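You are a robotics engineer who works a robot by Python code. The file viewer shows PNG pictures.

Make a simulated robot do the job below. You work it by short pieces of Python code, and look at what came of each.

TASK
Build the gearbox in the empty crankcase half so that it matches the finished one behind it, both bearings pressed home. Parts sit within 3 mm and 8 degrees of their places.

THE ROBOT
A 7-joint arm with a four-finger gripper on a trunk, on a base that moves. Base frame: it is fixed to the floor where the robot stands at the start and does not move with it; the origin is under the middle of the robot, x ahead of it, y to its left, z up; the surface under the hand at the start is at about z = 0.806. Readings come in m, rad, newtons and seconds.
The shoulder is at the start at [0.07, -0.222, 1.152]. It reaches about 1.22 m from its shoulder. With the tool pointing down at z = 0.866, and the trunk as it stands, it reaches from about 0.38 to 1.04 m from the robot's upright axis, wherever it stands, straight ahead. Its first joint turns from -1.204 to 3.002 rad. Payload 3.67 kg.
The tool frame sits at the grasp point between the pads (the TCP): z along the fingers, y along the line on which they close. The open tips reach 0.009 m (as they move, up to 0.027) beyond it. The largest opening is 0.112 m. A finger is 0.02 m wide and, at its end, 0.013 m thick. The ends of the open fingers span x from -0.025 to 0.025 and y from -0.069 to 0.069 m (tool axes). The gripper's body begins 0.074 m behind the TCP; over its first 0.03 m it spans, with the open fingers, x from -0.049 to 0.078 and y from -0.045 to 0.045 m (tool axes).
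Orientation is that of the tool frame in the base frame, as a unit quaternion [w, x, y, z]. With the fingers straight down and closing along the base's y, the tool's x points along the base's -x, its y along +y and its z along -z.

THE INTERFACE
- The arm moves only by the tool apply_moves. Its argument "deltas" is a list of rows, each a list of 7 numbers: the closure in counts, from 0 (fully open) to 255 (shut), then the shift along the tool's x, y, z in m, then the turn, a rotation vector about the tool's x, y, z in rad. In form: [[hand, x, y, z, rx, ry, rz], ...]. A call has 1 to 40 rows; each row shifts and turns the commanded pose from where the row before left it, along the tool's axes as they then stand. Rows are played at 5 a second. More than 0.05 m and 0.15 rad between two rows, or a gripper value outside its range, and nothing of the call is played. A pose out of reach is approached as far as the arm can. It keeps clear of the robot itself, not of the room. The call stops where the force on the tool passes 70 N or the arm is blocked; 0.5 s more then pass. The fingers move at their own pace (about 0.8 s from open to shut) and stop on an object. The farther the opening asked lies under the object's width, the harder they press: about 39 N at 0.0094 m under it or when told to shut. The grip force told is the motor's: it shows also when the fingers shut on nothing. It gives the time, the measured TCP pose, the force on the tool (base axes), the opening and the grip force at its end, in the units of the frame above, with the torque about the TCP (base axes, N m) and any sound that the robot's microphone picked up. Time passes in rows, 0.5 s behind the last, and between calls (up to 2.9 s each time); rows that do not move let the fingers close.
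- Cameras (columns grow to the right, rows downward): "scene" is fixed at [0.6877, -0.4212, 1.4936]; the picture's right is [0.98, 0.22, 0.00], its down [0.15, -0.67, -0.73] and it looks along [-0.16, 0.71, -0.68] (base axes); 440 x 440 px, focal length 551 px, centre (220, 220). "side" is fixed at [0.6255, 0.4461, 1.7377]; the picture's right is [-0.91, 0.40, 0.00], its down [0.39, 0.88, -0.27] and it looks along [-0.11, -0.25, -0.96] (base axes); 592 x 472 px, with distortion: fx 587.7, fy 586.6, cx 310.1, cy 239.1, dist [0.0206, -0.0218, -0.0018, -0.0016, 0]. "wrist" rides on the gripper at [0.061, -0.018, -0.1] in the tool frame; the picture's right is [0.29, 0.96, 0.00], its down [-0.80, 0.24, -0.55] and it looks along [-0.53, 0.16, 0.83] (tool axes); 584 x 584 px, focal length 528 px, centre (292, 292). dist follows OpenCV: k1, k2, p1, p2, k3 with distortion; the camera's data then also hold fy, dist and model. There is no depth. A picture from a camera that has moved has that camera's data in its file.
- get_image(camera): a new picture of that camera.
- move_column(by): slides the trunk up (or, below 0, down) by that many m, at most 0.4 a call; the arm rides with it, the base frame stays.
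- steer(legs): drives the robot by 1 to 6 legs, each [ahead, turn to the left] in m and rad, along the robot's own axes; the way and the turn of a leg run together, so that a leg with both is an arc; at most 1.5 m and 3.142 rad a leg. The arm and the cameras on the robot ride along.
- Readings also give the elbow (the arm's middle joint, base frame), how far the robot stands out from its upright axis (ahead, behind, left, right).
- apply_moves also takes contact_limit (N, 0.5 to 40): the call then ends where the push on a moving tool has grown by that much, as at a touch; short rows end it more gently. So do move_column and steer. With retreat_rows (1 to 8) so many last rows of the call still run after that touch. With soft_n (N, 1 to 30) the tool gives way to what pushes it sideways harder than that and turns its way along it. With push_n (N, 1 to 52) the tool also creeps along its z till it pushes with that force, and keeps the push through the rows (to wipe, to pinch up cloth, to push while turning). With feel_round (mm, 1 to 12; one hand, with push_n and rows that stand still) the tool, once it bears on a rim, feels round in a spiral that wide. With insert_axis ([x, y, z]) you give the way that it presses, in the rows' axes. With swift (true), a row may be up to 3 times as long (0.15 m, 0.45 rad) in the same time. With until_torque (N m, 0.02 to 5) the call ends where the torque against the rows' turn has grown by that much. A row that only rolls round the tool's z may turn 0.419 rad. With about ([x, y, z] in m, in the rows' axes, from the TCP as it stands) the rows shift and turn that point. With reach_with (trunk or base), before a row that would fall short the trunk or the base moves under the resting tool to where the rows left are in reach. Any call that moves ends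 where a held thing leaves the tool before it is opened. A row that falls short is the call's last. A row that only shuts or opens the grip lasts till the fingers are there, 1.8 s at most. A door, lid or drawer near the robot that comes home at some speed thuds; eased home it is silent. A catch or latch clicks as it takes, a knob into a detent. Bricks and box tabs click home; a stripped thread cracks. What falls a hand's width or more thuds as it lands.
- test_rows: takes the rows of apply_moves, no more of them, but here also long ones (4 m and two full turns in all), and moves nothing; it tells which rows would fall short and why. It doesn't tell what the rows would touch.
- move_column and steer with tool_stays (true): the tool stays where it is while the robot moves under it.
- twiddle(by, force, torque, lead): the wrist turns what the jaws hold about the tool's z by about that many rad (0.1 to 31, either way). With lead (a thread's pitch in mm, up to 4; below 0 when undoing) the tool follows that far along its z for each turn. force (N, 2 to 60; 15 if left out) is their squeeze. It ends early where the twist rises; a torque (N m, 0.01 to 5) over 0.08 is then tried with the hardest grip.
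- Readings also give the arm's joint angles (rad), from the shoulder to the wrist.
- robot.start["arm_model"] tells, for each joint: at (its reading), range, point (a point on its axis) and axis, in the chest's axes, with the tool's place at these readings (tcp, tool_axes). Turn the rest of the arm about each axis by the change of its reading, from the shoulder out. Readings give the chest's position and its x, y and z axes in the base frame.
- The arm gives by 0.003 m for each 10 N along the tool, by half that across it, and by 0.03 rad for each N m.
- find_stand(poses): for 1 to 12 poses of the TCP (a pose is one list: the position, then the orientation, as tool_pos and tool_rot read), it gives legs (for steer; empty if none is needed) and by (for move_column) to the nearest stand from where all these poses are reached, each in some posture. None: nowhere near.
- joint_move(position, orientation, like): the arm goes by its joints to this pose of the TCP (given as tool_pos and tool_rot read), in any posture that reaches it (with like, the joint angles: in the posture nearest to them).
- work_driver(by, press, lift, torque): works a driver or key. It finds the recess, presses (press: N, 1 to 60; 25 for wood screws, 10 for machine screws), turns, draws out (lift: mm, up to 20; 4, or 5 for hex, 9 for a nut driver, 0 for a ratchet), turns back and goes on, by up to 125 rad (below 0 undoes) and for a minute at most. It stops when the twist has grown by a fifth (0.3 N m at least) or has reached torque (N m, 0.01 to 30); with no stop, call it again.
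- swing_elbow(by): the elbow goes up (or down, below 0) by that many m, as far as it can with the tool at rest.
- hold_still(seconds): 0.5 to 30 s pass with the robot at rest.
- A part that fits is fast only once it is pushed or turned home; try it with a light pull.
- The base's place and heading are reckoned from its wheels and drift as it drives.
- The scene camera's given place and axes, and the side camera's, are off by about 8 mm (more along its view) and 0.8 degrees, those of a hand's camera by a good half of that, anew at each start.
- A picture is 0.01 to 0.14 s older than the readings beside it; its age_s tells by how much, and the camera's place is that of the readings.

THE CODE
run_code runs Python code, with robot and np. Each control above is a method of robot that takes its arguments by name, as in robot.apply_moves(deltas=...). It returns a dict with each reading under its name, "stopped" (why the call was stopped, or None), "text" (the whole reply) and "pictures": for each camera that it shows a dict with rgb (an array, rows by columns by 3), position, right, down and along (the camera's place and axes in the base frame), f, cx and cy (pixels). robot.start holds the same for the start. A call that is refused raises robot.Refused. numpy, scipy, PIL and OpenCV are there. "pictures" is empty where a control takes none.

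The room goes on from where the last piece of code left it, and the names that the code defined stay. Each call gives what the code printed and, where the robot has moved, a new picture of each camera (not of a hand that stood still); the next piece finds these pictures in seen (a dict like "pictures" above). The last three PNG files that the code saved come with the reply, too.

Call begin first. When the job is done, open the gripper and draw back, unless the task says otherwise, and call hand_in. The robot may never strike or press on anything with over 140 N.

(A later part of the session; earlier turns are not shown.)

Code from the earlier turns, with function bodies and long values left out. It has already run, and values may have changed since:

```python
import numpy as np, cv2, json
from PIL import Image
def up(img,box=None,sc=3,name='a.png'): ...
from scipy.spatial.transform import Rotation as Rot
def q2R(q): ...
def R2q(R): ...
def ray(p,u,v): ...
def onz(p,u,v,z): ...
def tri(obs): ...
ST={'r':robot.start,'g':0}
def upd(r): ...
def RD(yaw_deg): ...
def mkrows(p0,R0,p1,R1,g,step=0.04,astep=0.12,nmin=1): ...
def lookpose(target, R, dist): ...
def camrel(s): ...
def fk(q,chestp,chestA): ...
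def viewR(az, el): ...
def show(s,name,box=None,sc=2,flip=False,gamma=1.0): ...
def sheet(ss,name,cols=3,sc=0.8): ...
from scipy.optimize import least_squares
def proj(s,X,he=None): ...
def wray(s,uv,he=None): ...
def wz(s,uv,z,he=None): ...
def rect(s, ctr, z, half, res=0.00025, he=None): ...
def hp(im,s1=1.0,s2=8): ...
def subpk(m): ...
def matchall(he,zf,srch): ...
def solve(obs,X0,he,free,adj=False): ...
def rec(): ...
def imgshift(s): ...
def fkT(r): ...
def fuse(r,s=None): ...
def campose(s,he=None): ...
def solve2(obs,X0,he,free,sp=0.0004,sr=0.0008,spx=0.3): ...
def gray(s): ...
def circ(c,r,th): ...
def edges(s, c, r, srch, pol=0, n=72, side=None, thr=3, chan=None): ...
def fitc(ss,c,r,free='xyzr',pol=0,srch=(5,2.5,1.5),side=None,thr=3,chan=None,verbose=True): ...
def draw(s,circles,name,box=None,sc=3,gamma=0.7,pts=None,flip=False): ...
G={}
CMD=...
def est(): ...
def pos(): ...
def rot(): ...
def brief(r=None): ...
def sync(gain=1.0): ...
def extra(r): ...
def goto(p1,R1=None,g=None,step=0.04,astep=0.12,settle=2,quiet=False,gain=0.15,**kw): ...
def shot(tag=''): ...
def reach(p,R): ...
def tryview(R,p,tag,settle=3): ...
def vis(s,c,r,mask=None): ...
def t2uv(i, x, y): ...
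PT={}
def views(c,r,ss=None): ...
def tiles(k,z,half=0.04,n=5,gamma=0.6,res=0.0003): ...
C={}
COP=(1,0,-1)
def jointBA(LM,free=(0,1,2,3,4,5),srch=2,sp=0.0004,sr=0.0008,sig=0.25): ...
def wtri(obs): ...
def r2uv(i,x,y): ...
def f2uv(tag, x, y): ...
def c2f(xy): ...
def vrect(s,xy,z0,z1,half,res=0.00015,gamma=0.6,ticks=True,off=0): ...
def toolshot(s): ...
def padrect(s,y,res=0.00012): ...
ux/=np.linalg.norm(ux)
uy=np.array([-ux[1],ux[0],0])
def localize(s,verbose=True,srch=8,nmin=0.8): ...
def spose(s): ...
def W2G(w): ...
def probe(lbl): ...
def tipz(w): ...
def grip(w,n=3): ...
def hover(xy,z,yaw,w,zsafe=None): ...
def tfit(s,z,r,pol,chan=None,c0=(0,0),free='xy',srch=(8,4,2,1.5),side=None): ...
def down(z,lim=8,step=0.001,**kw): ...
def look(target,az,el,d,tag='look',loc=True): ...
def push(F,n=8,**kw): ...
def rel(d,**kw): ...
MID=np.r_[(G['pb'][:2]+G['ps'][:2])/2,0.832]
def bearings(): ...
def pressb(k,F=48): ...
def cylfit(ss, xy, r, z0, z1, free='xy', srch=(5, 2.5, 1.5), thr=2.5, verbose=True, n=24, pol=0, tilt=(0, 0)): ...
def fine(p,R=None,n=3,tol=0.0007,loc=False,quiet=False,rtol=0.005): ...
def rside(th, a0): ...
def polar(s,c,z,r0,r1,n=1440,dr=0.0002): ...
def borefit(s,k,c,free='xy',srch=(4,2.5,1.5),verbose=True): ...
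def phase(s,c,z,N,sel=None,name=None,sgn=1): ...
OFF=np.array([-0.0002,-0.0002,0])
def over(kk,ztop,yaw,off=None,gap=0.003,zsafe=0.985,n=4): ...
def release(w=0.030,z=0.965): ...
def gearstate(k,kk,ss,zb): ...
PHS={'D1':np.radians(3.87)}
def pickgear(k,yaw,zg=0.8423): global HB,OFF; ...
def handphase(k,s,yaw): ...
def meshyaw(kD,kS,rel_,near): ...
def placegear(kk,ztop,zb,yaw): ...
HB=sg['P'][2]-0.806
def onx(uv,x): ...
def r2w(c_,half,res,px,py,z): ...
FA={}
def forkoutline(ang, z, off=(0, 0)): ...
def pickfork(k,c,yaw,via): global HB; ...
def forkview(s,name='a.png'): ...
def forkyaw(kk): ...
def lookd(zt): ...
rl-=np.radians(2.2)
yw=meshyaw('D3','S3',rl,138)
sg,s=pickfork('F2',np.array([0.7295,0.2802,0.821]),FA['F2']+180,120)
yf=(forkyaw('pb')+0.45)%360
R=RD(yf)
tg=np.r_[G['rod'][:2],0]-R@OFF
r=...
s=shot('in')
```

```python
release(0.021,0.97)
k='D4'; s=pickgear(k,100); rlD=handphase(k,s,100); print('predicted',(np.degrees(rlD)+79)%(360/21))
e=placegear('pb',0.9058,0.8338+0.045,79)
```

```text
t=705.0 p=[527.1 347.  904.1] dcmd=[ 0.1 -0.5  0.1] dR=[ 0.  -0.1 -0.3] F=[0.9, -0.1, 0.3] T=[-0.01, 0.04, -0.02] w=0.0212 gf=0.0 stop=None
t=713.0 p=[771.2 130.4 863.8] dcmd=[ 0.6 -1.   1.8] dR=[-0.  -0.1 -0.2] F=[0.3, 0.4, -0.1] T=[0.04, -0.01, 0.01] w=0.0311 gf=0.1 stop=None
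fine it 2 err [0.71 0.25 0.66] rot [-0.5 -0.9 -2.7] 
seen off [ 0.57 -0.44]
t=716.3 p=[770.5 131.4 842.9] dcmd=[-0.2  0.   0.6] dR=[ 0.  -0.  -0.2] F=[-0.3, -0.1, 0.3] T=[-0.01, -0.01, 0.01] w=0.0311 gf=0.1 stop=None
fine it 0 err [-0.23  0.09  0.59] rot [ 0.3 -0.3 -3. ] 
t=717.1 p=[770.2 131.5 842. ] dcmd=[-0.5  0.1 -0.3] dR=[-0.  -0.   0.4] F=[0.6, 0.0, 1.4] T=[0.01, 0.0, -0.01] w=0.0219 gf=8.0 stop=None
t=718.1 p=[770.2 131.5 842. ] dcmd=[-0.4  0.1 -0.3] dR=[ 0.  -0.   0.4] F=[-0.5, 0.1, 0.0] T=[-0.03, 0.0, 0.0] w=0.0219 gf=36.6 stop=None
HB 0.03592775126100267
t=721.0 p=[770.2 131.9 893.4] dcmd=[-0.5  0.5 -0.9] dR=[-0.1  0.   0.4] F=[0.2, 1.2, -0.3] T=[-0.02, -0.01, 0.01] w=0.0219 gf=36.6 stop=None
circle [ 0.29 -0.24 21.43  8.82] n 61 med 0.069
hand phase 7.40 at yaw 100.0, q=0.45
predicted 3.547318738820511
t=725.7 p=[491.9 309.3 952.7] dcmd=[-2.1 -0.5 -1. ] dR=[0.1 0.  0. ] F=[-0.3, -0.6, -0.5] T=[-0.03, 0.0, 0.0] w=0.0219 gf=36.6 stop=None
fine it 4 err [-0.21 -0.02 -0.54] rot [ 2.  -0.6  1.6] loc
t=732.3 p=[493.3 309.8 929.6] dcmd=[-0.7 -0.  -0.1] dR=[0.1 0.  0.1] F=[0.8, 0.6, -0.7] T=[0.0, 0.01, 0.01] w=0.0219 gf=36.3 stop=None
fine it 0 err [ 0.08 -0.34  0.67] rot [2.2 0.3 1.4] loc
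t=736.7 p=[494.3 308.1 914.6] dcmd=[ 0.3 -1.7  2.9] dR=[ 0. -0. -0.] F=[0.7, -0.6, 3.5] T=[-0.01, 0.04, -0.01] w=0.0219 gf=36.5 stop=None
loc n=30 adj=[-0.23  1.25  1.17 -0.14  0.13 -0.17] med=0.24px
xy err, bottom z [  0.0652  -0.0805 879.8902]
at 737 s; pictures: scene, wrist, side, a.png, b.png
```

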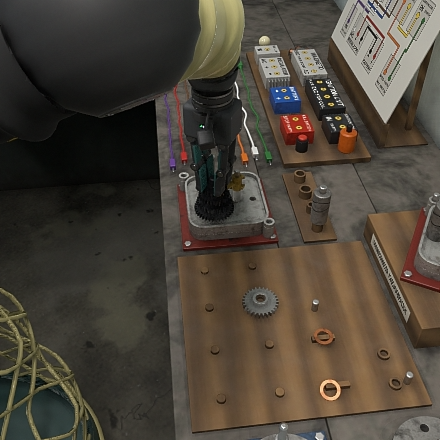

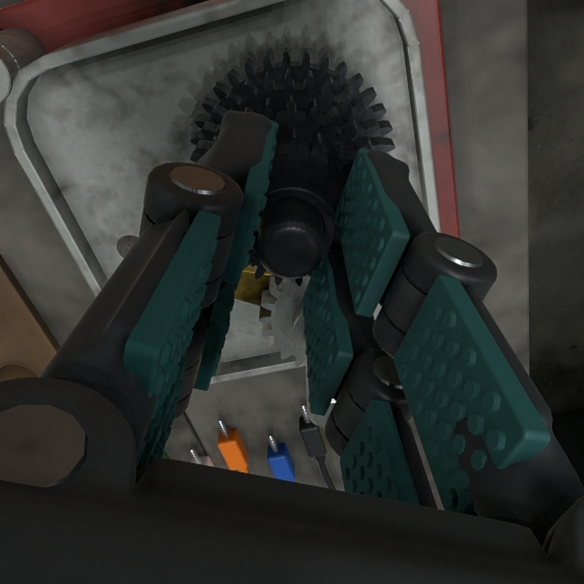

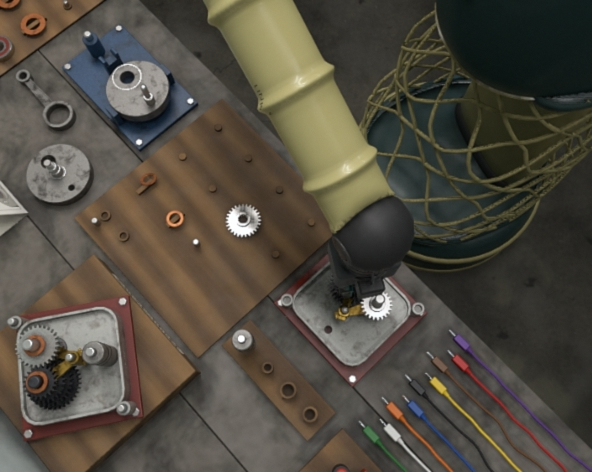

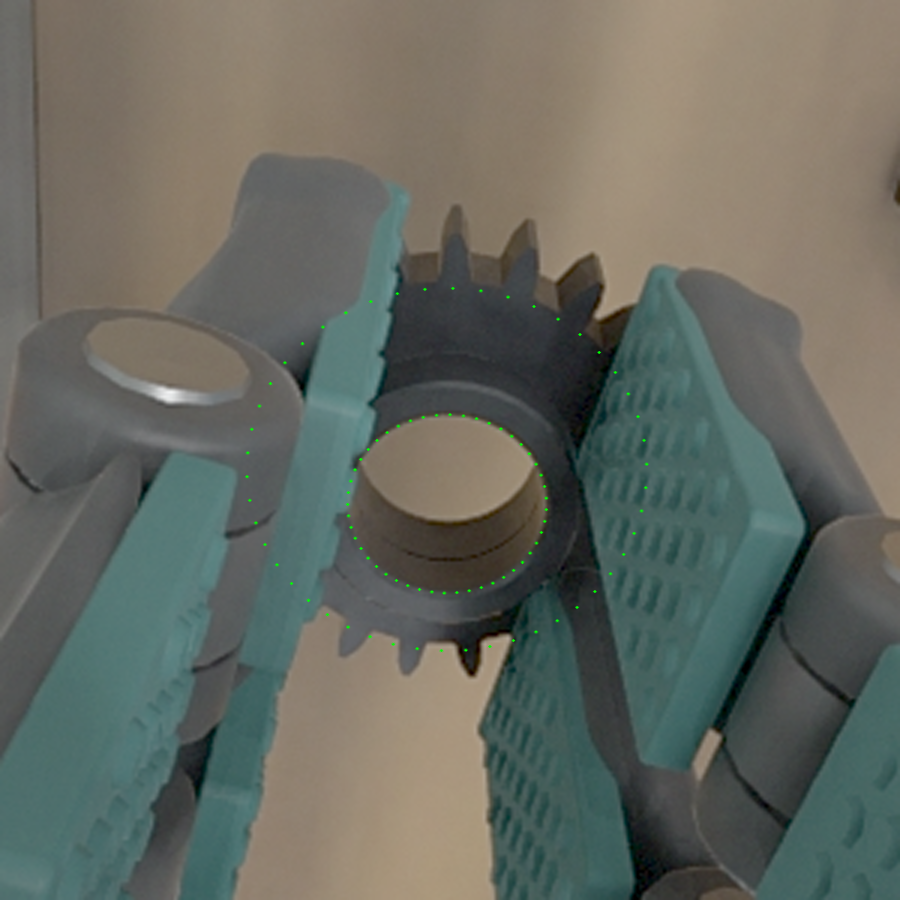

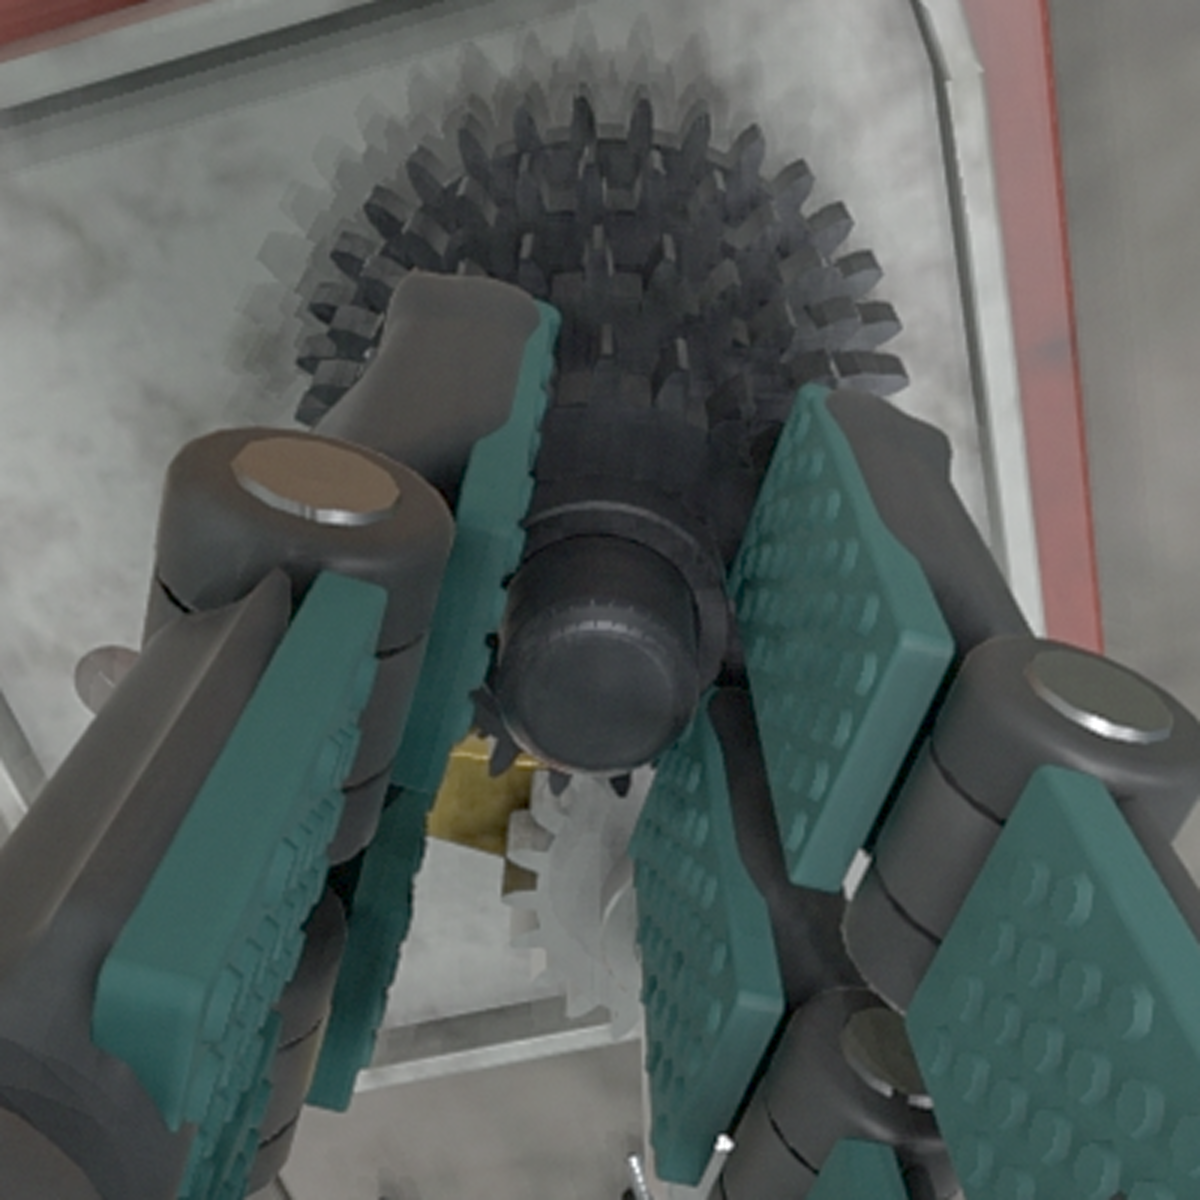

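```python
release(); grip(0.112,1)
a=look([*MID[:2],0.887],50,15,0.22)
v=gearstate('D4','pb',[a],0.8788); 
PHS['D4']=phase(a,G['pb'],0.8878,21)[0]
draw(a,[[*G['pb'][:2],0.8788+0.009,0.0185],[*G['pb'][:2],0.8788+0.0145,0.0117],[*G['rod'][:2],0.887,0.009]],'c.png',(142,142,442,442),4,0.6,flip=True)
k='S4'; s=pickgear(k,110)
rl=handphase(k,s,110); yw=meshyaw('D4','S4',rl,135); print('yaw',yw)
Image.fromarray(np.vstack(v+[np.array(Image.open('b.png'))])).save('b.png')
```

```text
t=738.2 p=[494.8 308.6 915.8] dcmd=[ 0.8 -1.2  1.7] dR=[ 0.2 -0.   0. ] F=[-1.0, -0.3, 0.7] T=[-0.01, -0.02, -0.02] w=0.0296 gf=0.0 stop=None
t=741.8 p=[495.3 309.  965. ] dcmd=[ 0.7  0.1 -0. ] dR=[-0.  0. -0.] F=[-0.6, -0.1, 0.8] T=[0.0, 0.01, 0.03] w=0.1122 gf=0.0 stop=None
loc n=68 adj=[-0.05  0.32  0.07 -0.07 -0.04  0.73] med=0.09px
D4 phase -1.62 of 17.14 q=0.55
t=749.1 p=[610.3 136.5 863.5] dcmd=[ 0.2 -0.4  1.5] dR=[-0.3 -0.1  0. ] F=[-0.3, 0.0, 0.7] T=[-0.01, 0.02, 0.0] w=0.0307 gf=0.1 stop=None
fine it 2 err [ 0.58  0.73 -0.35] rot [ 3.3  2.4 -1. ] 
seen off [0.58 0.21]
t=752.3 p=[609.2 137.9 842. ] dcmd=[-1.   1.1 -0.3] dR=[ 0.2  0.2 -0. ] F=[-1.2, 0.5, -0.2] T=[0.01, -0.01, -0.01] w=0.0307 gf=0.0 stop=None
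fine it 0 err [-0.61  0.52 -0.36] rot [ 3.   3.4 -0.3] 
t=753.1 p=[609.8 137.4 842. ] dcmd=[-0.3  0.5 -0.3] dR=[ 0.2  0.1 -0.1] F=[-1.2, 0.3, 0.8] T=[0.05, -0.03, 0.04] w=0.0217 gf=10.2 stop=None
t=754.1 p=[609.4 137.4 842. ] dcmd=[-0.7  0.5 -0.3] dR=[ 0.3  0.2 -0. ] F=[-0.7, 1.6, 1.1] T=[0.01, -0.01, 0.02] w=0.0217 gf=37.0 stop=None
HB 0.035915299479963525
t=757.0 p=[610.7 138.  894.3] dcmd=[0.6 1.1 0. ] dR=[ 0.2  0.1 -0. ] F=[0.5, 0.5, -1.4] T=[-0.01, 0.02, 0.02] w=0.0217 gf=37.7 stop=None
circle [-0.23 -0.35 21.42  8.02] n 65 med 0.087
hand phase -2.28 at yaw 110.0, q=0.59
yaw 135.92250791354485
at 757 s; pictures: scene, wrist, side, c.png, a.png, b.png
```

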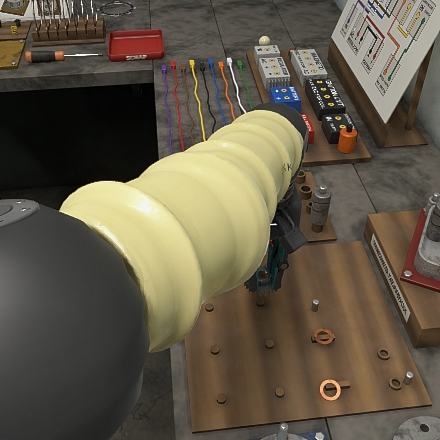

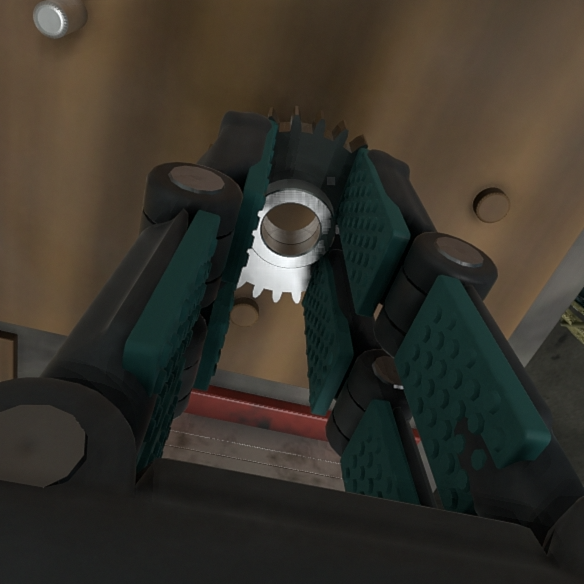

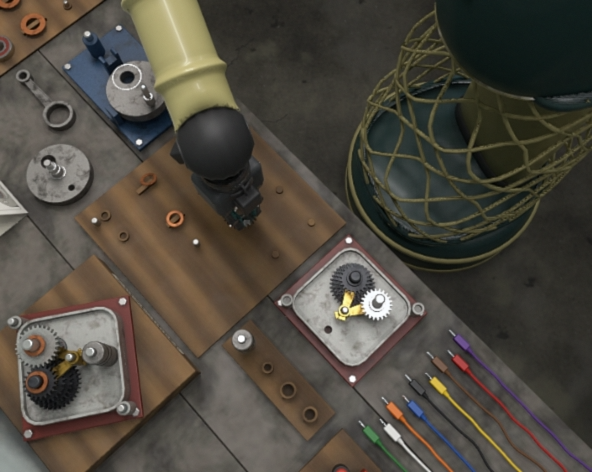

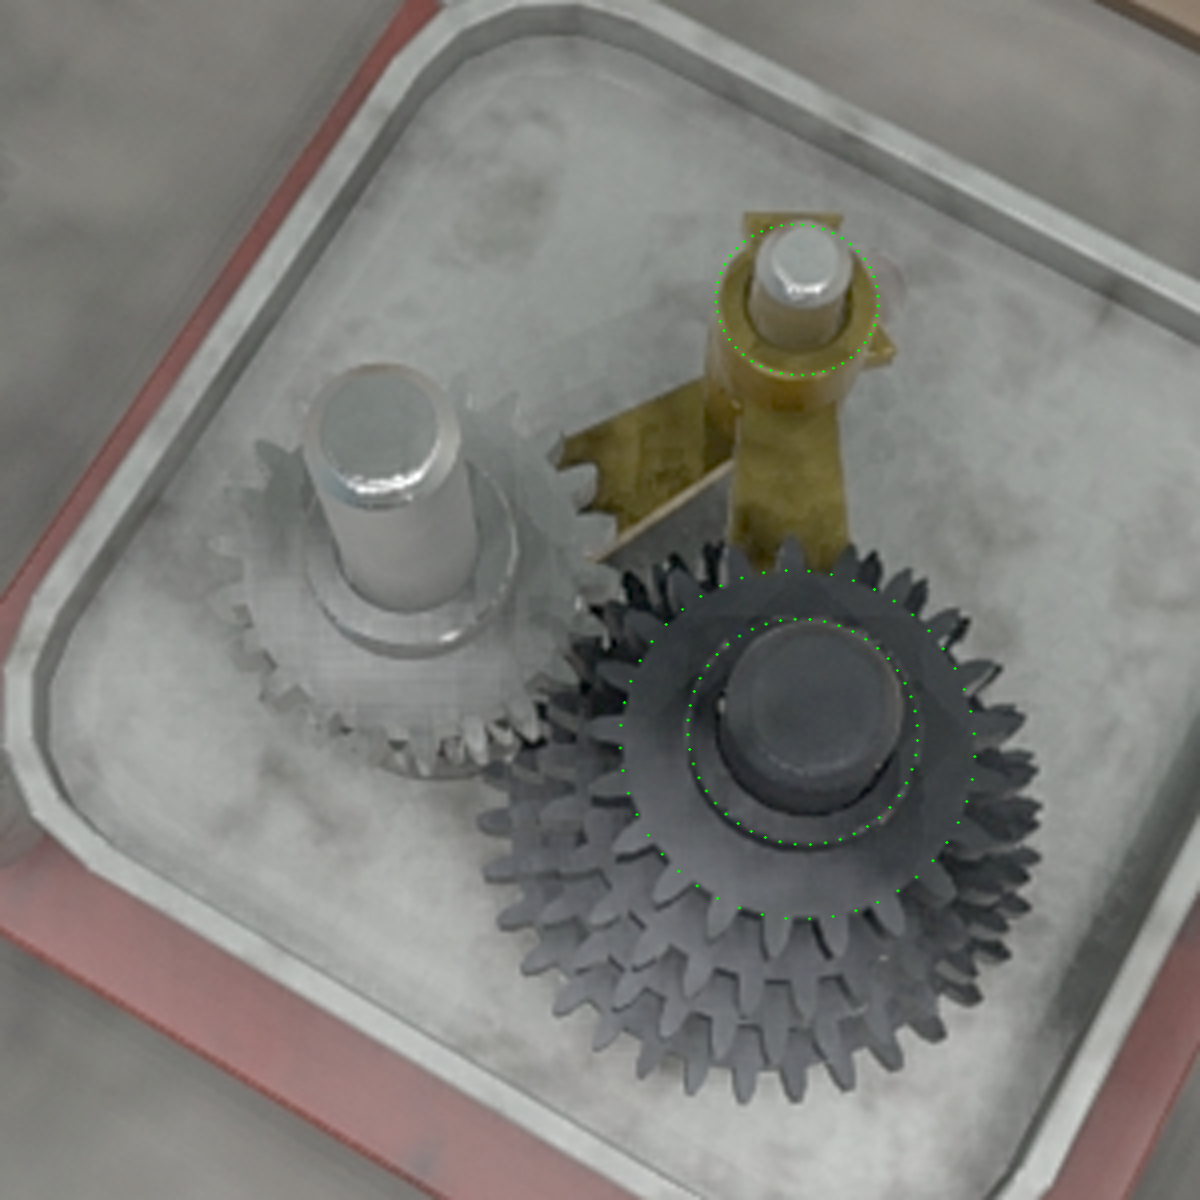

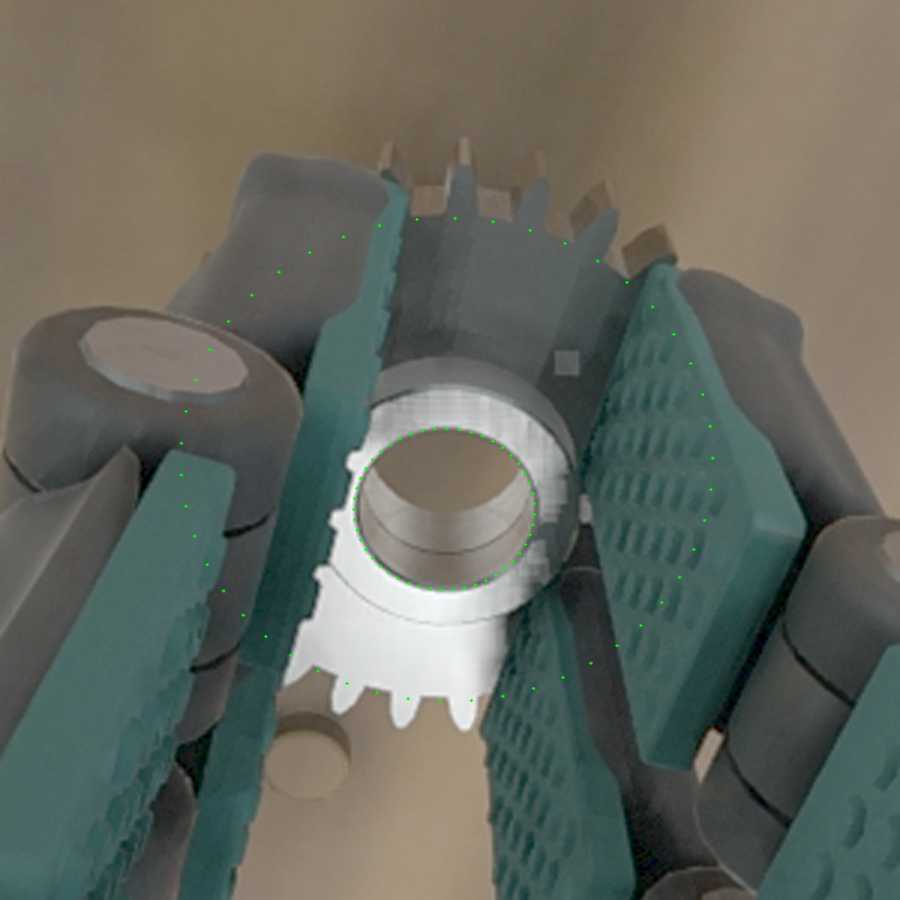

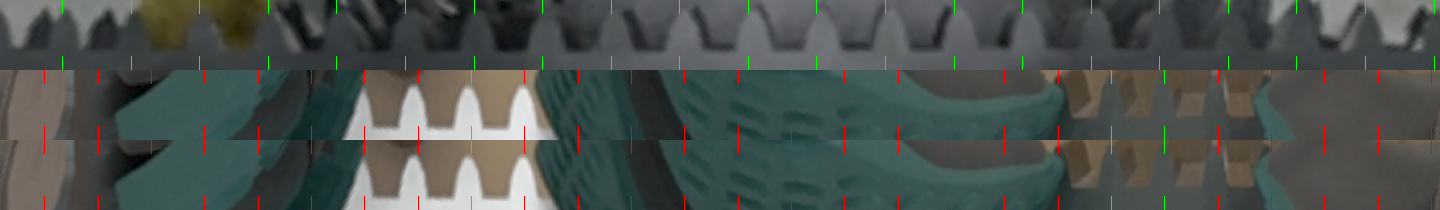

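```python
PHS['D4']=np.radians(-0.5); rl-=np.radians(0.7); yw=meshyaw('D4','S4',rl,135); print(yw)
e=placegear('ps',0.9156,0.8788,yw)
```

```text
135.74872705537763
t=760.7 p=[476.3 354.3 962.7] dcmd=[-1.5 -0.4 -0.8] dR=[0.3 0.2 0.1] F=[0.8, -0.9, -1.0] T=[0.02, -0.02, -0.01] w=0.0217 gf=37.0 stop=None
fine it 4 err [ 0.54 -0.08  0.02] rot [ 5.8 -5.3  0.9] loc
t=767.4 p=[477.1 355.1 939.7] dcmd=[-0.7  0.4  0.2] dR=[ 0.3 -0.2  0.1] F=[-0.2, 0.2, -1.1] T=[0.02, -0.01, 0.0] w=0.0217 gf=36.9 stop=None
t=769.0 p=[476.8 355.  927.8] dcmd=[-1.   0.3  0.1] dR=[ 0.4 -0.3  0.1] F=[0.3, 1.4, -1.0] T=[-0.02, -0.03, 0.01] w=0.0217 gf=36.9 stop=None
fine it 1 err [0.43 0.1  0.33] rot [ 1.4  0.4 -4.9] loc
t=774.1 p=[478.1 354.5 913.8] dcmd=[ 0.4 -0.1  0.1] dR=[ 0.1  0.1 -0.2] F=[-0.4, 0.0, 0.4] T=[0.0, 0.08, 0.01] w=0.0217 gf=36.9 stop=stopped in row 18: the force on the tool changed by as much as was asked; the commanded pose now lies on the row's line, as far along as the tool got
loc n=19 adj=[-0.11  0.51  0.77  0.13 -0.02 -0.01] med=0.19px
xy err, bottom z [  0.565    0.1256 878.9035]
at 774 s; pictures: scene, wrist, side, b.png
```

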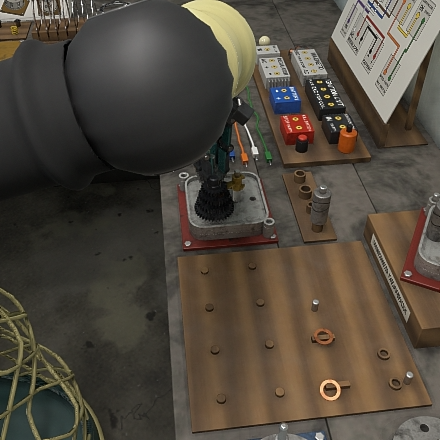

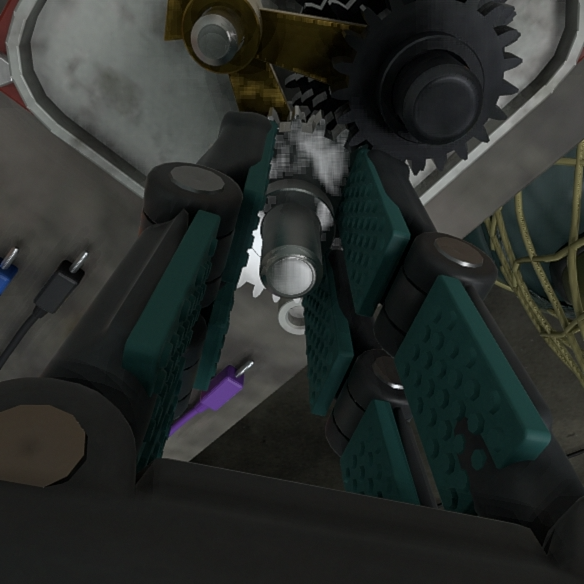

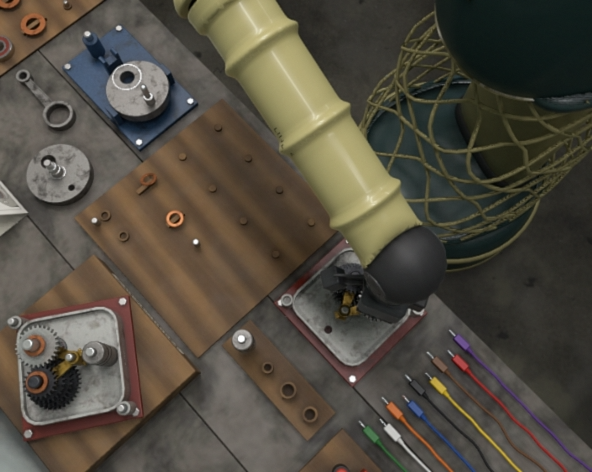

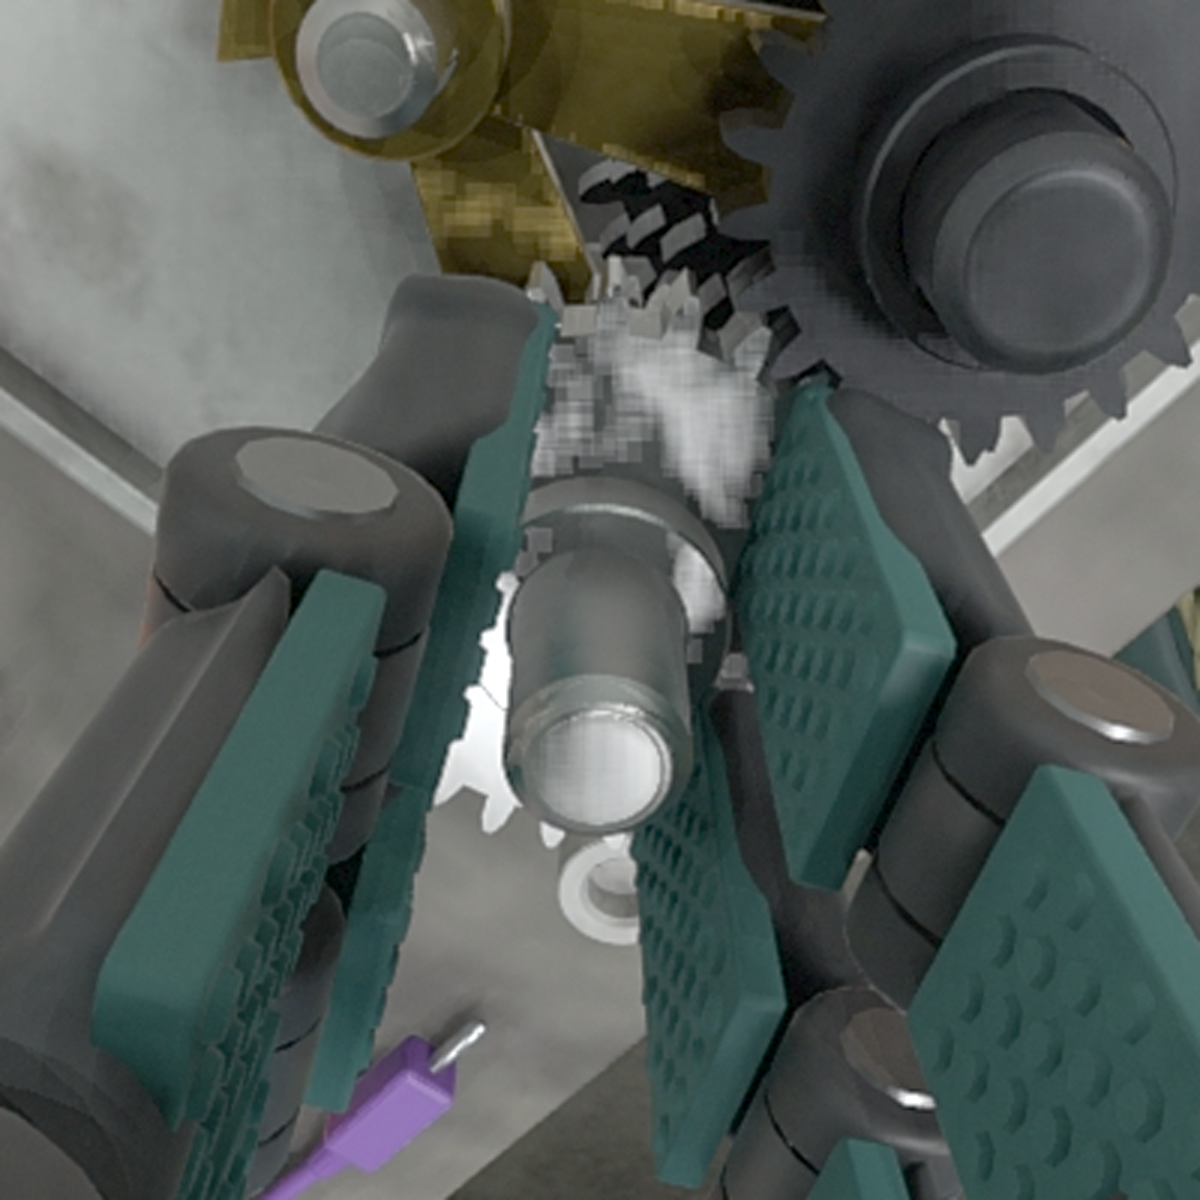

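```python
release(); grip(0.112,1)
goto([0.60,0.12,0.985],RD(60),quiet=True,settle=0,gain=0)
Wc=np.array([0.722,0.05,0.813])
WV=[look(Wc,20,33.6,0.20,'wash',False),look(Wc,20,60,0.22,'wash',False),look(Wc,20,12,0.21,'wash',False),look(PT['W2'],75,33.6,0.19,'wash',False),look(PT['W2'],125,33.6,0.19,'wash',False)]
show(WV[1],'a.png',(142,212,442,372),4,True,0.7)
show(WV[2],'b.png',(122,192,462,392),4,True,0.7)
show(WV[4],'c.png',(192,192,392,392),5,True,0.7)
```

```text
t=775.0 p=[478.3 354.5 913.8] dcmd=[ 0.5 -0.2  0.1] dR=[ 0.1  0.1 -0.2] F=[0.6, -0.3, 0.2] T=[0.01, 0.0, -0.02] w=0.0299 gf=0.1 stop=None
t=778.6 p=[478.4 355.4 965.3] dcmd=[0.3 0.9 0.3] dR=[ 0.1  0.1 -0.1] F=[-0.1, 0.9, 0.5] T=[-0.04, 0.01, 0.01] w=0.1120 gf=0.0 stop=None
at 793 s; pictures: scene, wrist, side, a.png, b.png, c.png
```

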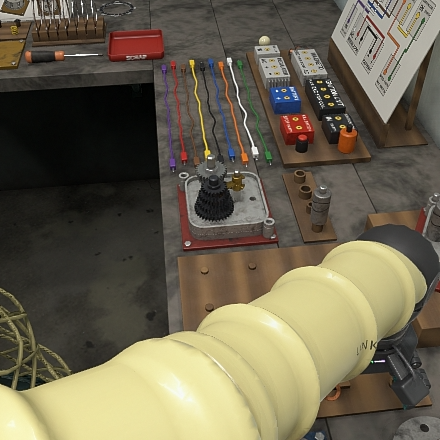

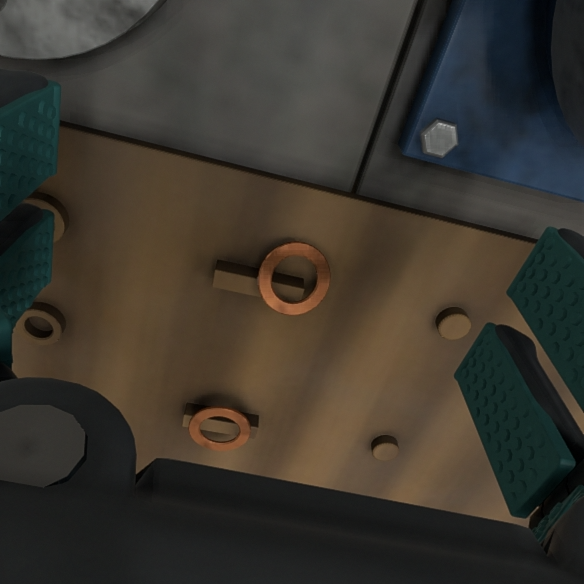

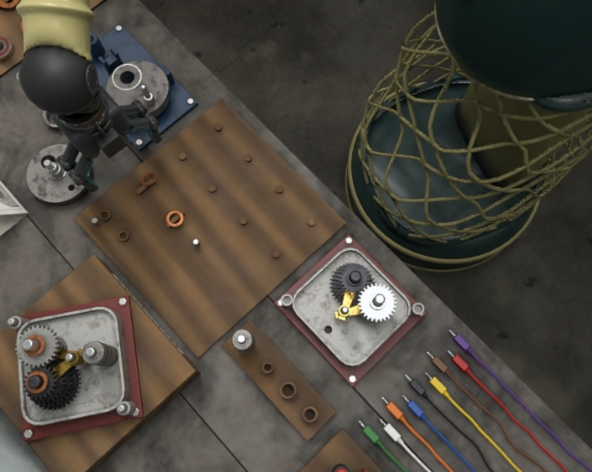

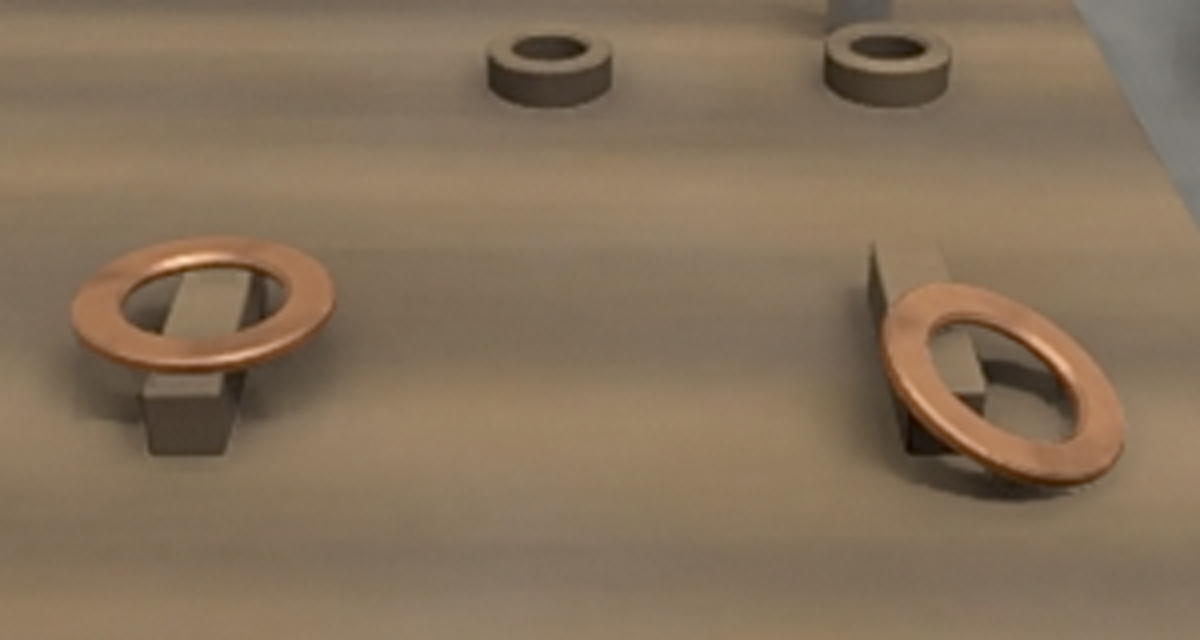

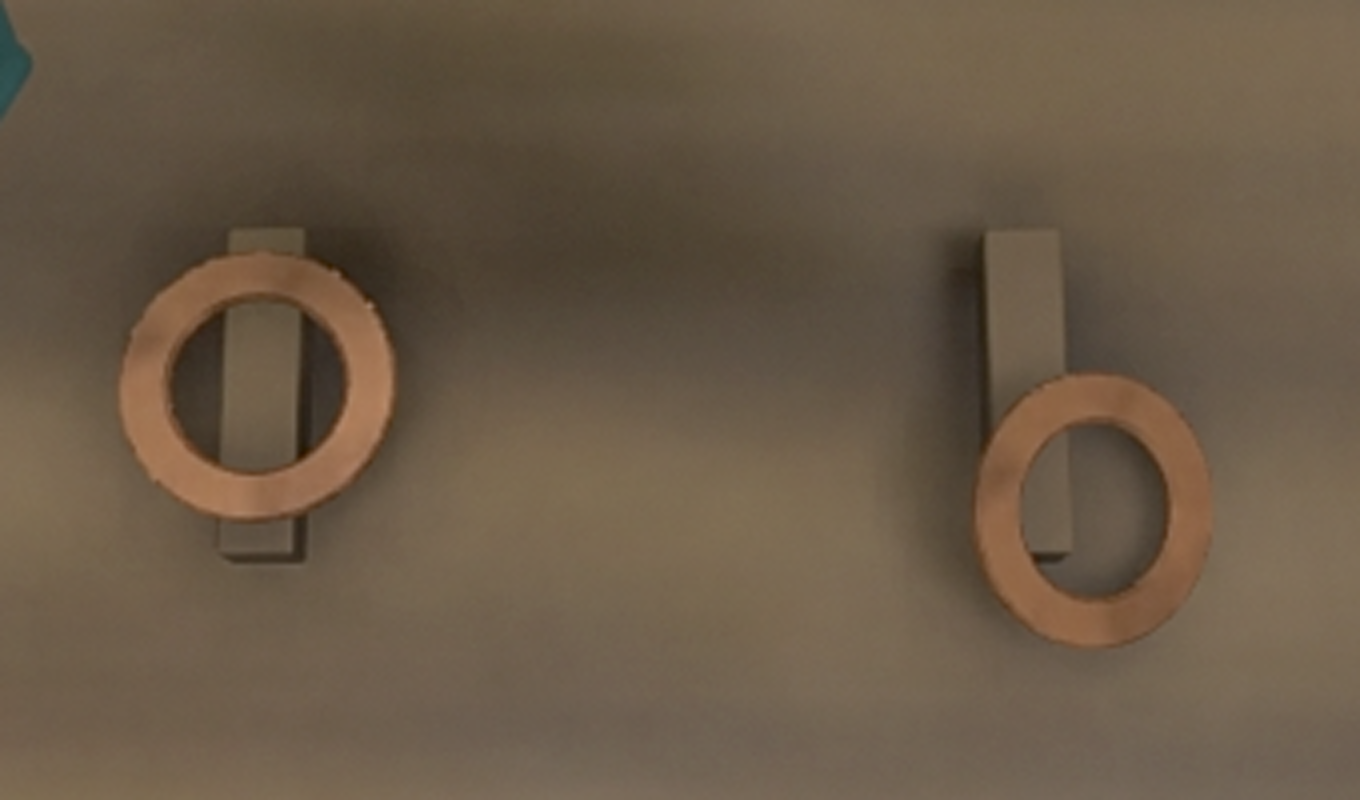

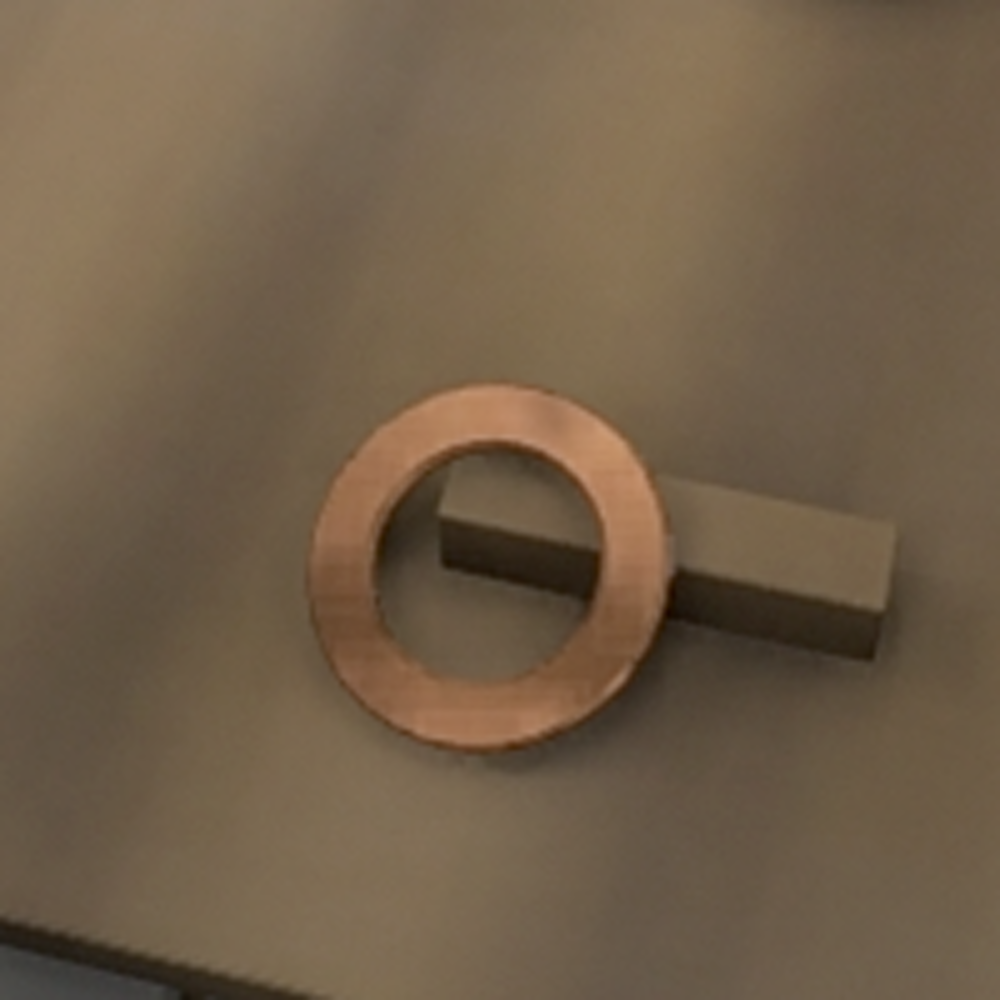

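```python
def tiltfit(ss,c,n,radii=((0.0139,-1),(0.0089,1)),srch=(5,3,2,1.5),free_r=True,sel=None,verbose=True):
    # ring with centre c and normal n; fit in the ring's own frame
    c=np.array(c,float);n=np.array(n,float);n/=np.linalg.norm(n); rs=np.array([r for r,_ in radii])
    def frame(n):
        ax=np.cross([0,0,1.],n); sn=np.linalg.norm(ax)
        return Rot.from_rotvec(ax/(sn+1e-12)*np.arctan2(sn,n[2])).as_matrix()
    def local(s,c,Q):
        P_,R_=spose(s); t={k:s[k] for k in('rgb','f','cx','cy')}; t['g']=gray(s); t['P']=Q.T@(P_-c); t['R']=Q.T@R_; return t
    for sr in srch:
        Q=frame(n); E=[[edges(local(s,c,Q),np.zeros(3),r,sr,p_,chan=COP,side=sel) for r,(_,p_) in zip(rs,radii)] for s in ss]
        def f(x):
            Q2=Q@Rot.from_rotvec([x[3],x[4],0]).as_matrix(); out=[]
            for s,Es in zip(ss,E):
                t=local(s,c+x[:3],Q2)
                for j,e in enumerate(Es):
                    if len(e): out.append((np.linalg.norm(wz(t,e,0)[:,:2],axis=1)-rs[j]-(x[5+j] if free_r else 0))*1e3)
            return np.concatenate(out)
        r_=least_squares(f,np.zeros(5+(len(rs) if free_r else 0)),loss='cauchy',f_scale=0.2,x_scale=[1e-3]*3+[0.05]*2+([1e-3]*len(rs) if free_r else []))
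        x=r_.x; c=c+x[:3]; n=(Q@Rot.from_rotvec([x[3],x[4],0]).as_matrix())[:,2]
        if free_r: rs=rs+x[5:]
    if verbose: print('ring c',np.round(c*1e3,2),'n',n,'tilt',np.degrees(np.arccos(abs(n[2]))).round(1),'r',rs*1e3,'med',np.median(np.abs(r_.fun)).round(3),len(r_.fun))
    return c,n,frame(n)
def ringpts(c,Q,r,k=40):
    th=np.linspace(0,2*np.pi,k,endpoint=False); return c+np.c_[r*np.cos(th),r*np.sin(th),0*th]@Q.T
c0,e=wtri([(WV[1],np.array([442-1003/4,372-381/4])),(WV[2],np.array([462-1094/4,392-510/4])),(WV[4],np.array([392-488/5,392-563/5]))]); print(c0,e)
n0=np.array([0,0,1.])*np.cos(0.48)-uy*np.sin(0.48)
W2c,W2n,W2Q=tiltfit(WV,c0,n0); print('n in case axes',W2n@ux,W2n@uy)
W1c,W1n,W1Q=tiltfit(WV[:3],C['W1'][:3],[0,0,1])
bar=[wz(WV[2],np.array([462-x/4,392-y/4]),0.8135) for x,y in [(986,231),(1059,231),(1071,550)]]
b2=[wtri([(WV[2],np.array([462-1059/4,392-231/4])),(WV[4],np.array([392-884/5,392-613/5]))]),wtri([(WV[2],np.array([462-1071/4,392-550/4])),(WV[4],np.array([392-440/5,392-514/5]))]),wtri([(WV[2],np.array([462-986/4,392-231/4])),(WV[4],np.array([392-896/5,392-523/5]))])]
for X_,e_ in b2: print('bar corner rel washer (ux,uy,z)',np.round([(X_-W2c)@ux*1e3,(X_-W2c)@uy*1e3,X_[2]*1e3],1),e_)
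k='W1'; c=W1c
goto([*CMD['p'][:2],0.93],quiet=True,settle=0,gain=0)
hover(c,0.862,20,0.036,zsafe=0.93)
s=fine([c[0],c[1],0.850],RD(20),n=2)
r=down(0.8368,3,0.0015)
s=fine([c[0],c[1],0.8368],RD(20),n=1,tol=0.0007)
x=fitc([s],c,0.0139,'xy',pol=-1,chan=COP); print('rel tool',s['R'].T@(x[:3]-s['P'])*1e3)
show(s,'a.png',(142,60,442,360),3,False,0.6)
```

```text
[0.7289 0.0073 0.8129] [np.float64(2.0), np.float64(2.0), np.float64(0.4)]
ring c [729.16   7.54 812.9 ] n [-0.0445 -0.408   0.9119] tilt 24.2 r [13.9117  8.924 ] med 0.196 564
n in case axes -0.18182965892734607 -0.3679507449216071
ring c [712.16  91.16 815.46] n [-0.0128 -0.0244  0.9996] tilt 1.6 r [13.9876  8.6781] med 0.171 326
bar corner rel washer (ux,uy,z) [ 28.7   1.9 814.2] [np.float64(0.8), np.float64(0.9)]
bar corner rel washer (ux,uy,z) [ -4.6   2.  814.4] [np.float64(0.5), np.float64(0.6)]
bar corner rel washer (ux,uy,z) [ 28.3   9.4 814.9] [np.float64(0.4), np.float64(0.4)]
t=797.7 p=[712.5  93.1 860.8] dcmd=[ 0.3  2.  -1.2] dR=[-0.   0.2 -0.1] F=[0.2, 1.0, -0.2] T=[0.0, 0.02, -0.01] w=0.0356 gf=0.0 stop=None
fine it 1 err [-0.01  0.5   0.36] rot [-0.2  3.2 -1.2] 
t=800.8 p=[712.2  89.5 837.8] dcmd=[ 0.  -1.7  1. ] dR=[-0.   0.2 -0.1] F=[-0.3, -0.1, -0.1] T=[0.0, -0.01, -0.03] w=0.0356 gf=0.1 stop=None
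fine it 1 err [0.03 0.45 0.17] rot [ 1.9 -5.4 -0.8] 
circle [712.41  91.28 815.46  13.9 ] n 51 med 0.087
rel tool [ 0.0313 -0.3785 21.5054]
at 802 s; pictures: scene, wrist, side, a.png
```

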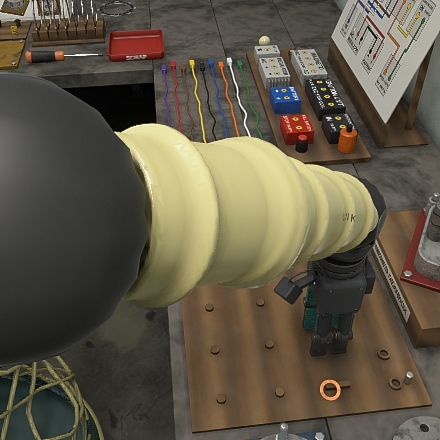

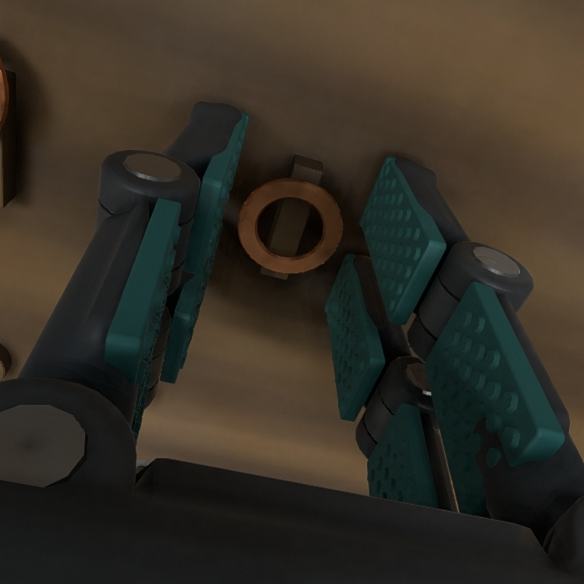

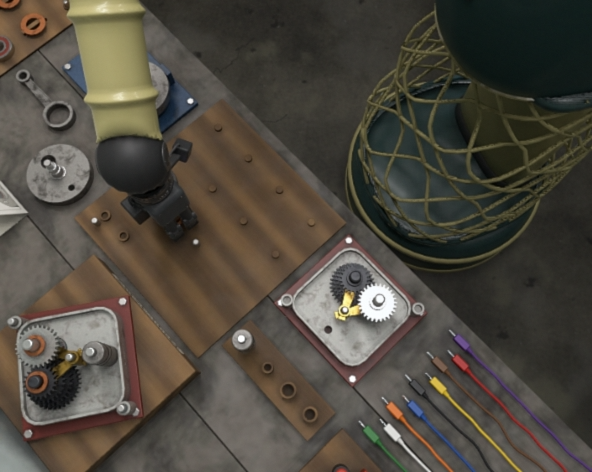

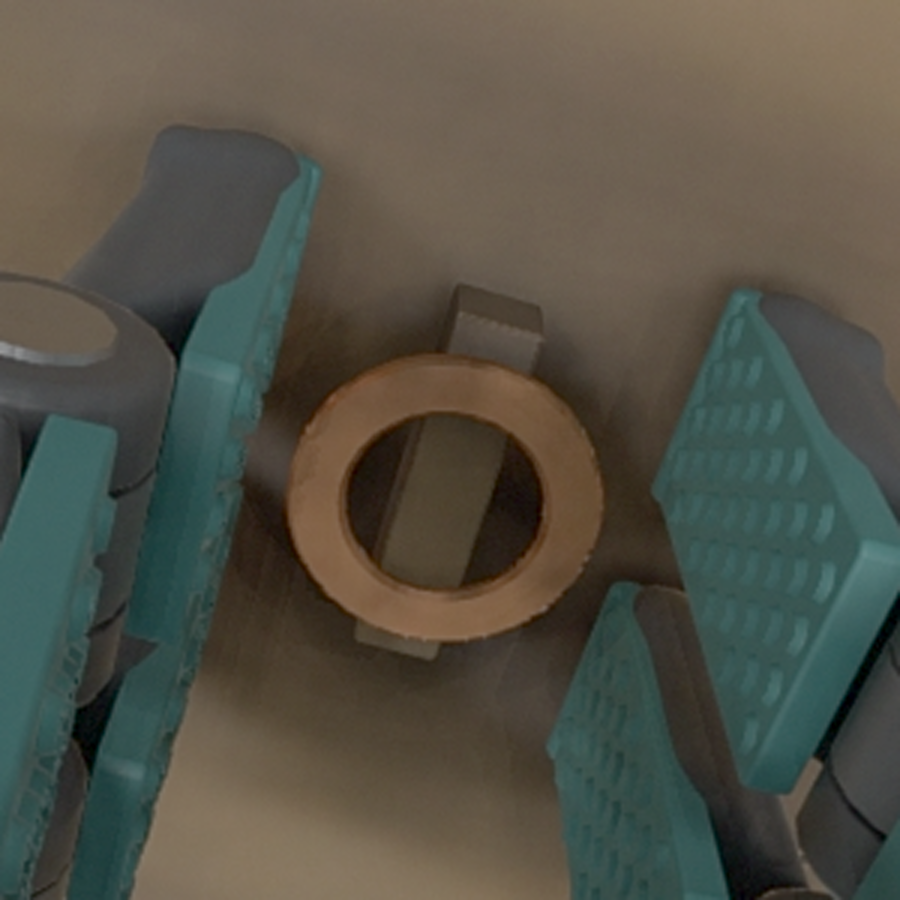

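```python
import inspect
brief()
```

```text
t=801.5 p=[712.2  91.7 836.5] dcmd=[ 0.1  0.5 -0.3] dR=[ 0.1 -0.3 -0. ] F=[-0.6, 0.0, -0.5] T=[0.03, -0.02, 0.0] w=0.0356 gf=0.1 stop=None
at 802 s; pictures: none, as the robot has not moved
```

```python
r=grip(0.029,2); r=grip(0.023,3)
sg=shot('W1_g'); print(sg['P'], ST['r']['width'])
show(sg,'b.png',(92,20,492,420),2,False,0.6)
```

```text
t=802.3 p=[713.5  91.  836.8] dcmd=[ 1.4 -0.2 -0. ] dR=[ 0.2 -0.4 -0.1] F=[-0.7, -0.4, 0.3] T=[0.0, 0.02, 0.02] w=0.0285 gf=0.0 stop=None
t=803.3 p=[712.4  92.  835.5] dcmd=[ 0.2  0.9 -1.3] dR=[ 0.2 -0.3 -0. ] F=[-0.2, 0.3, 0.7] T=[-0.01, -0.02, 0.0] w=0.0260 gf=11.0 stop=None
[0.7124 0.0921 0.8357] 0.026
at 803 s; pictures: scene, wrist, side, b.png
```

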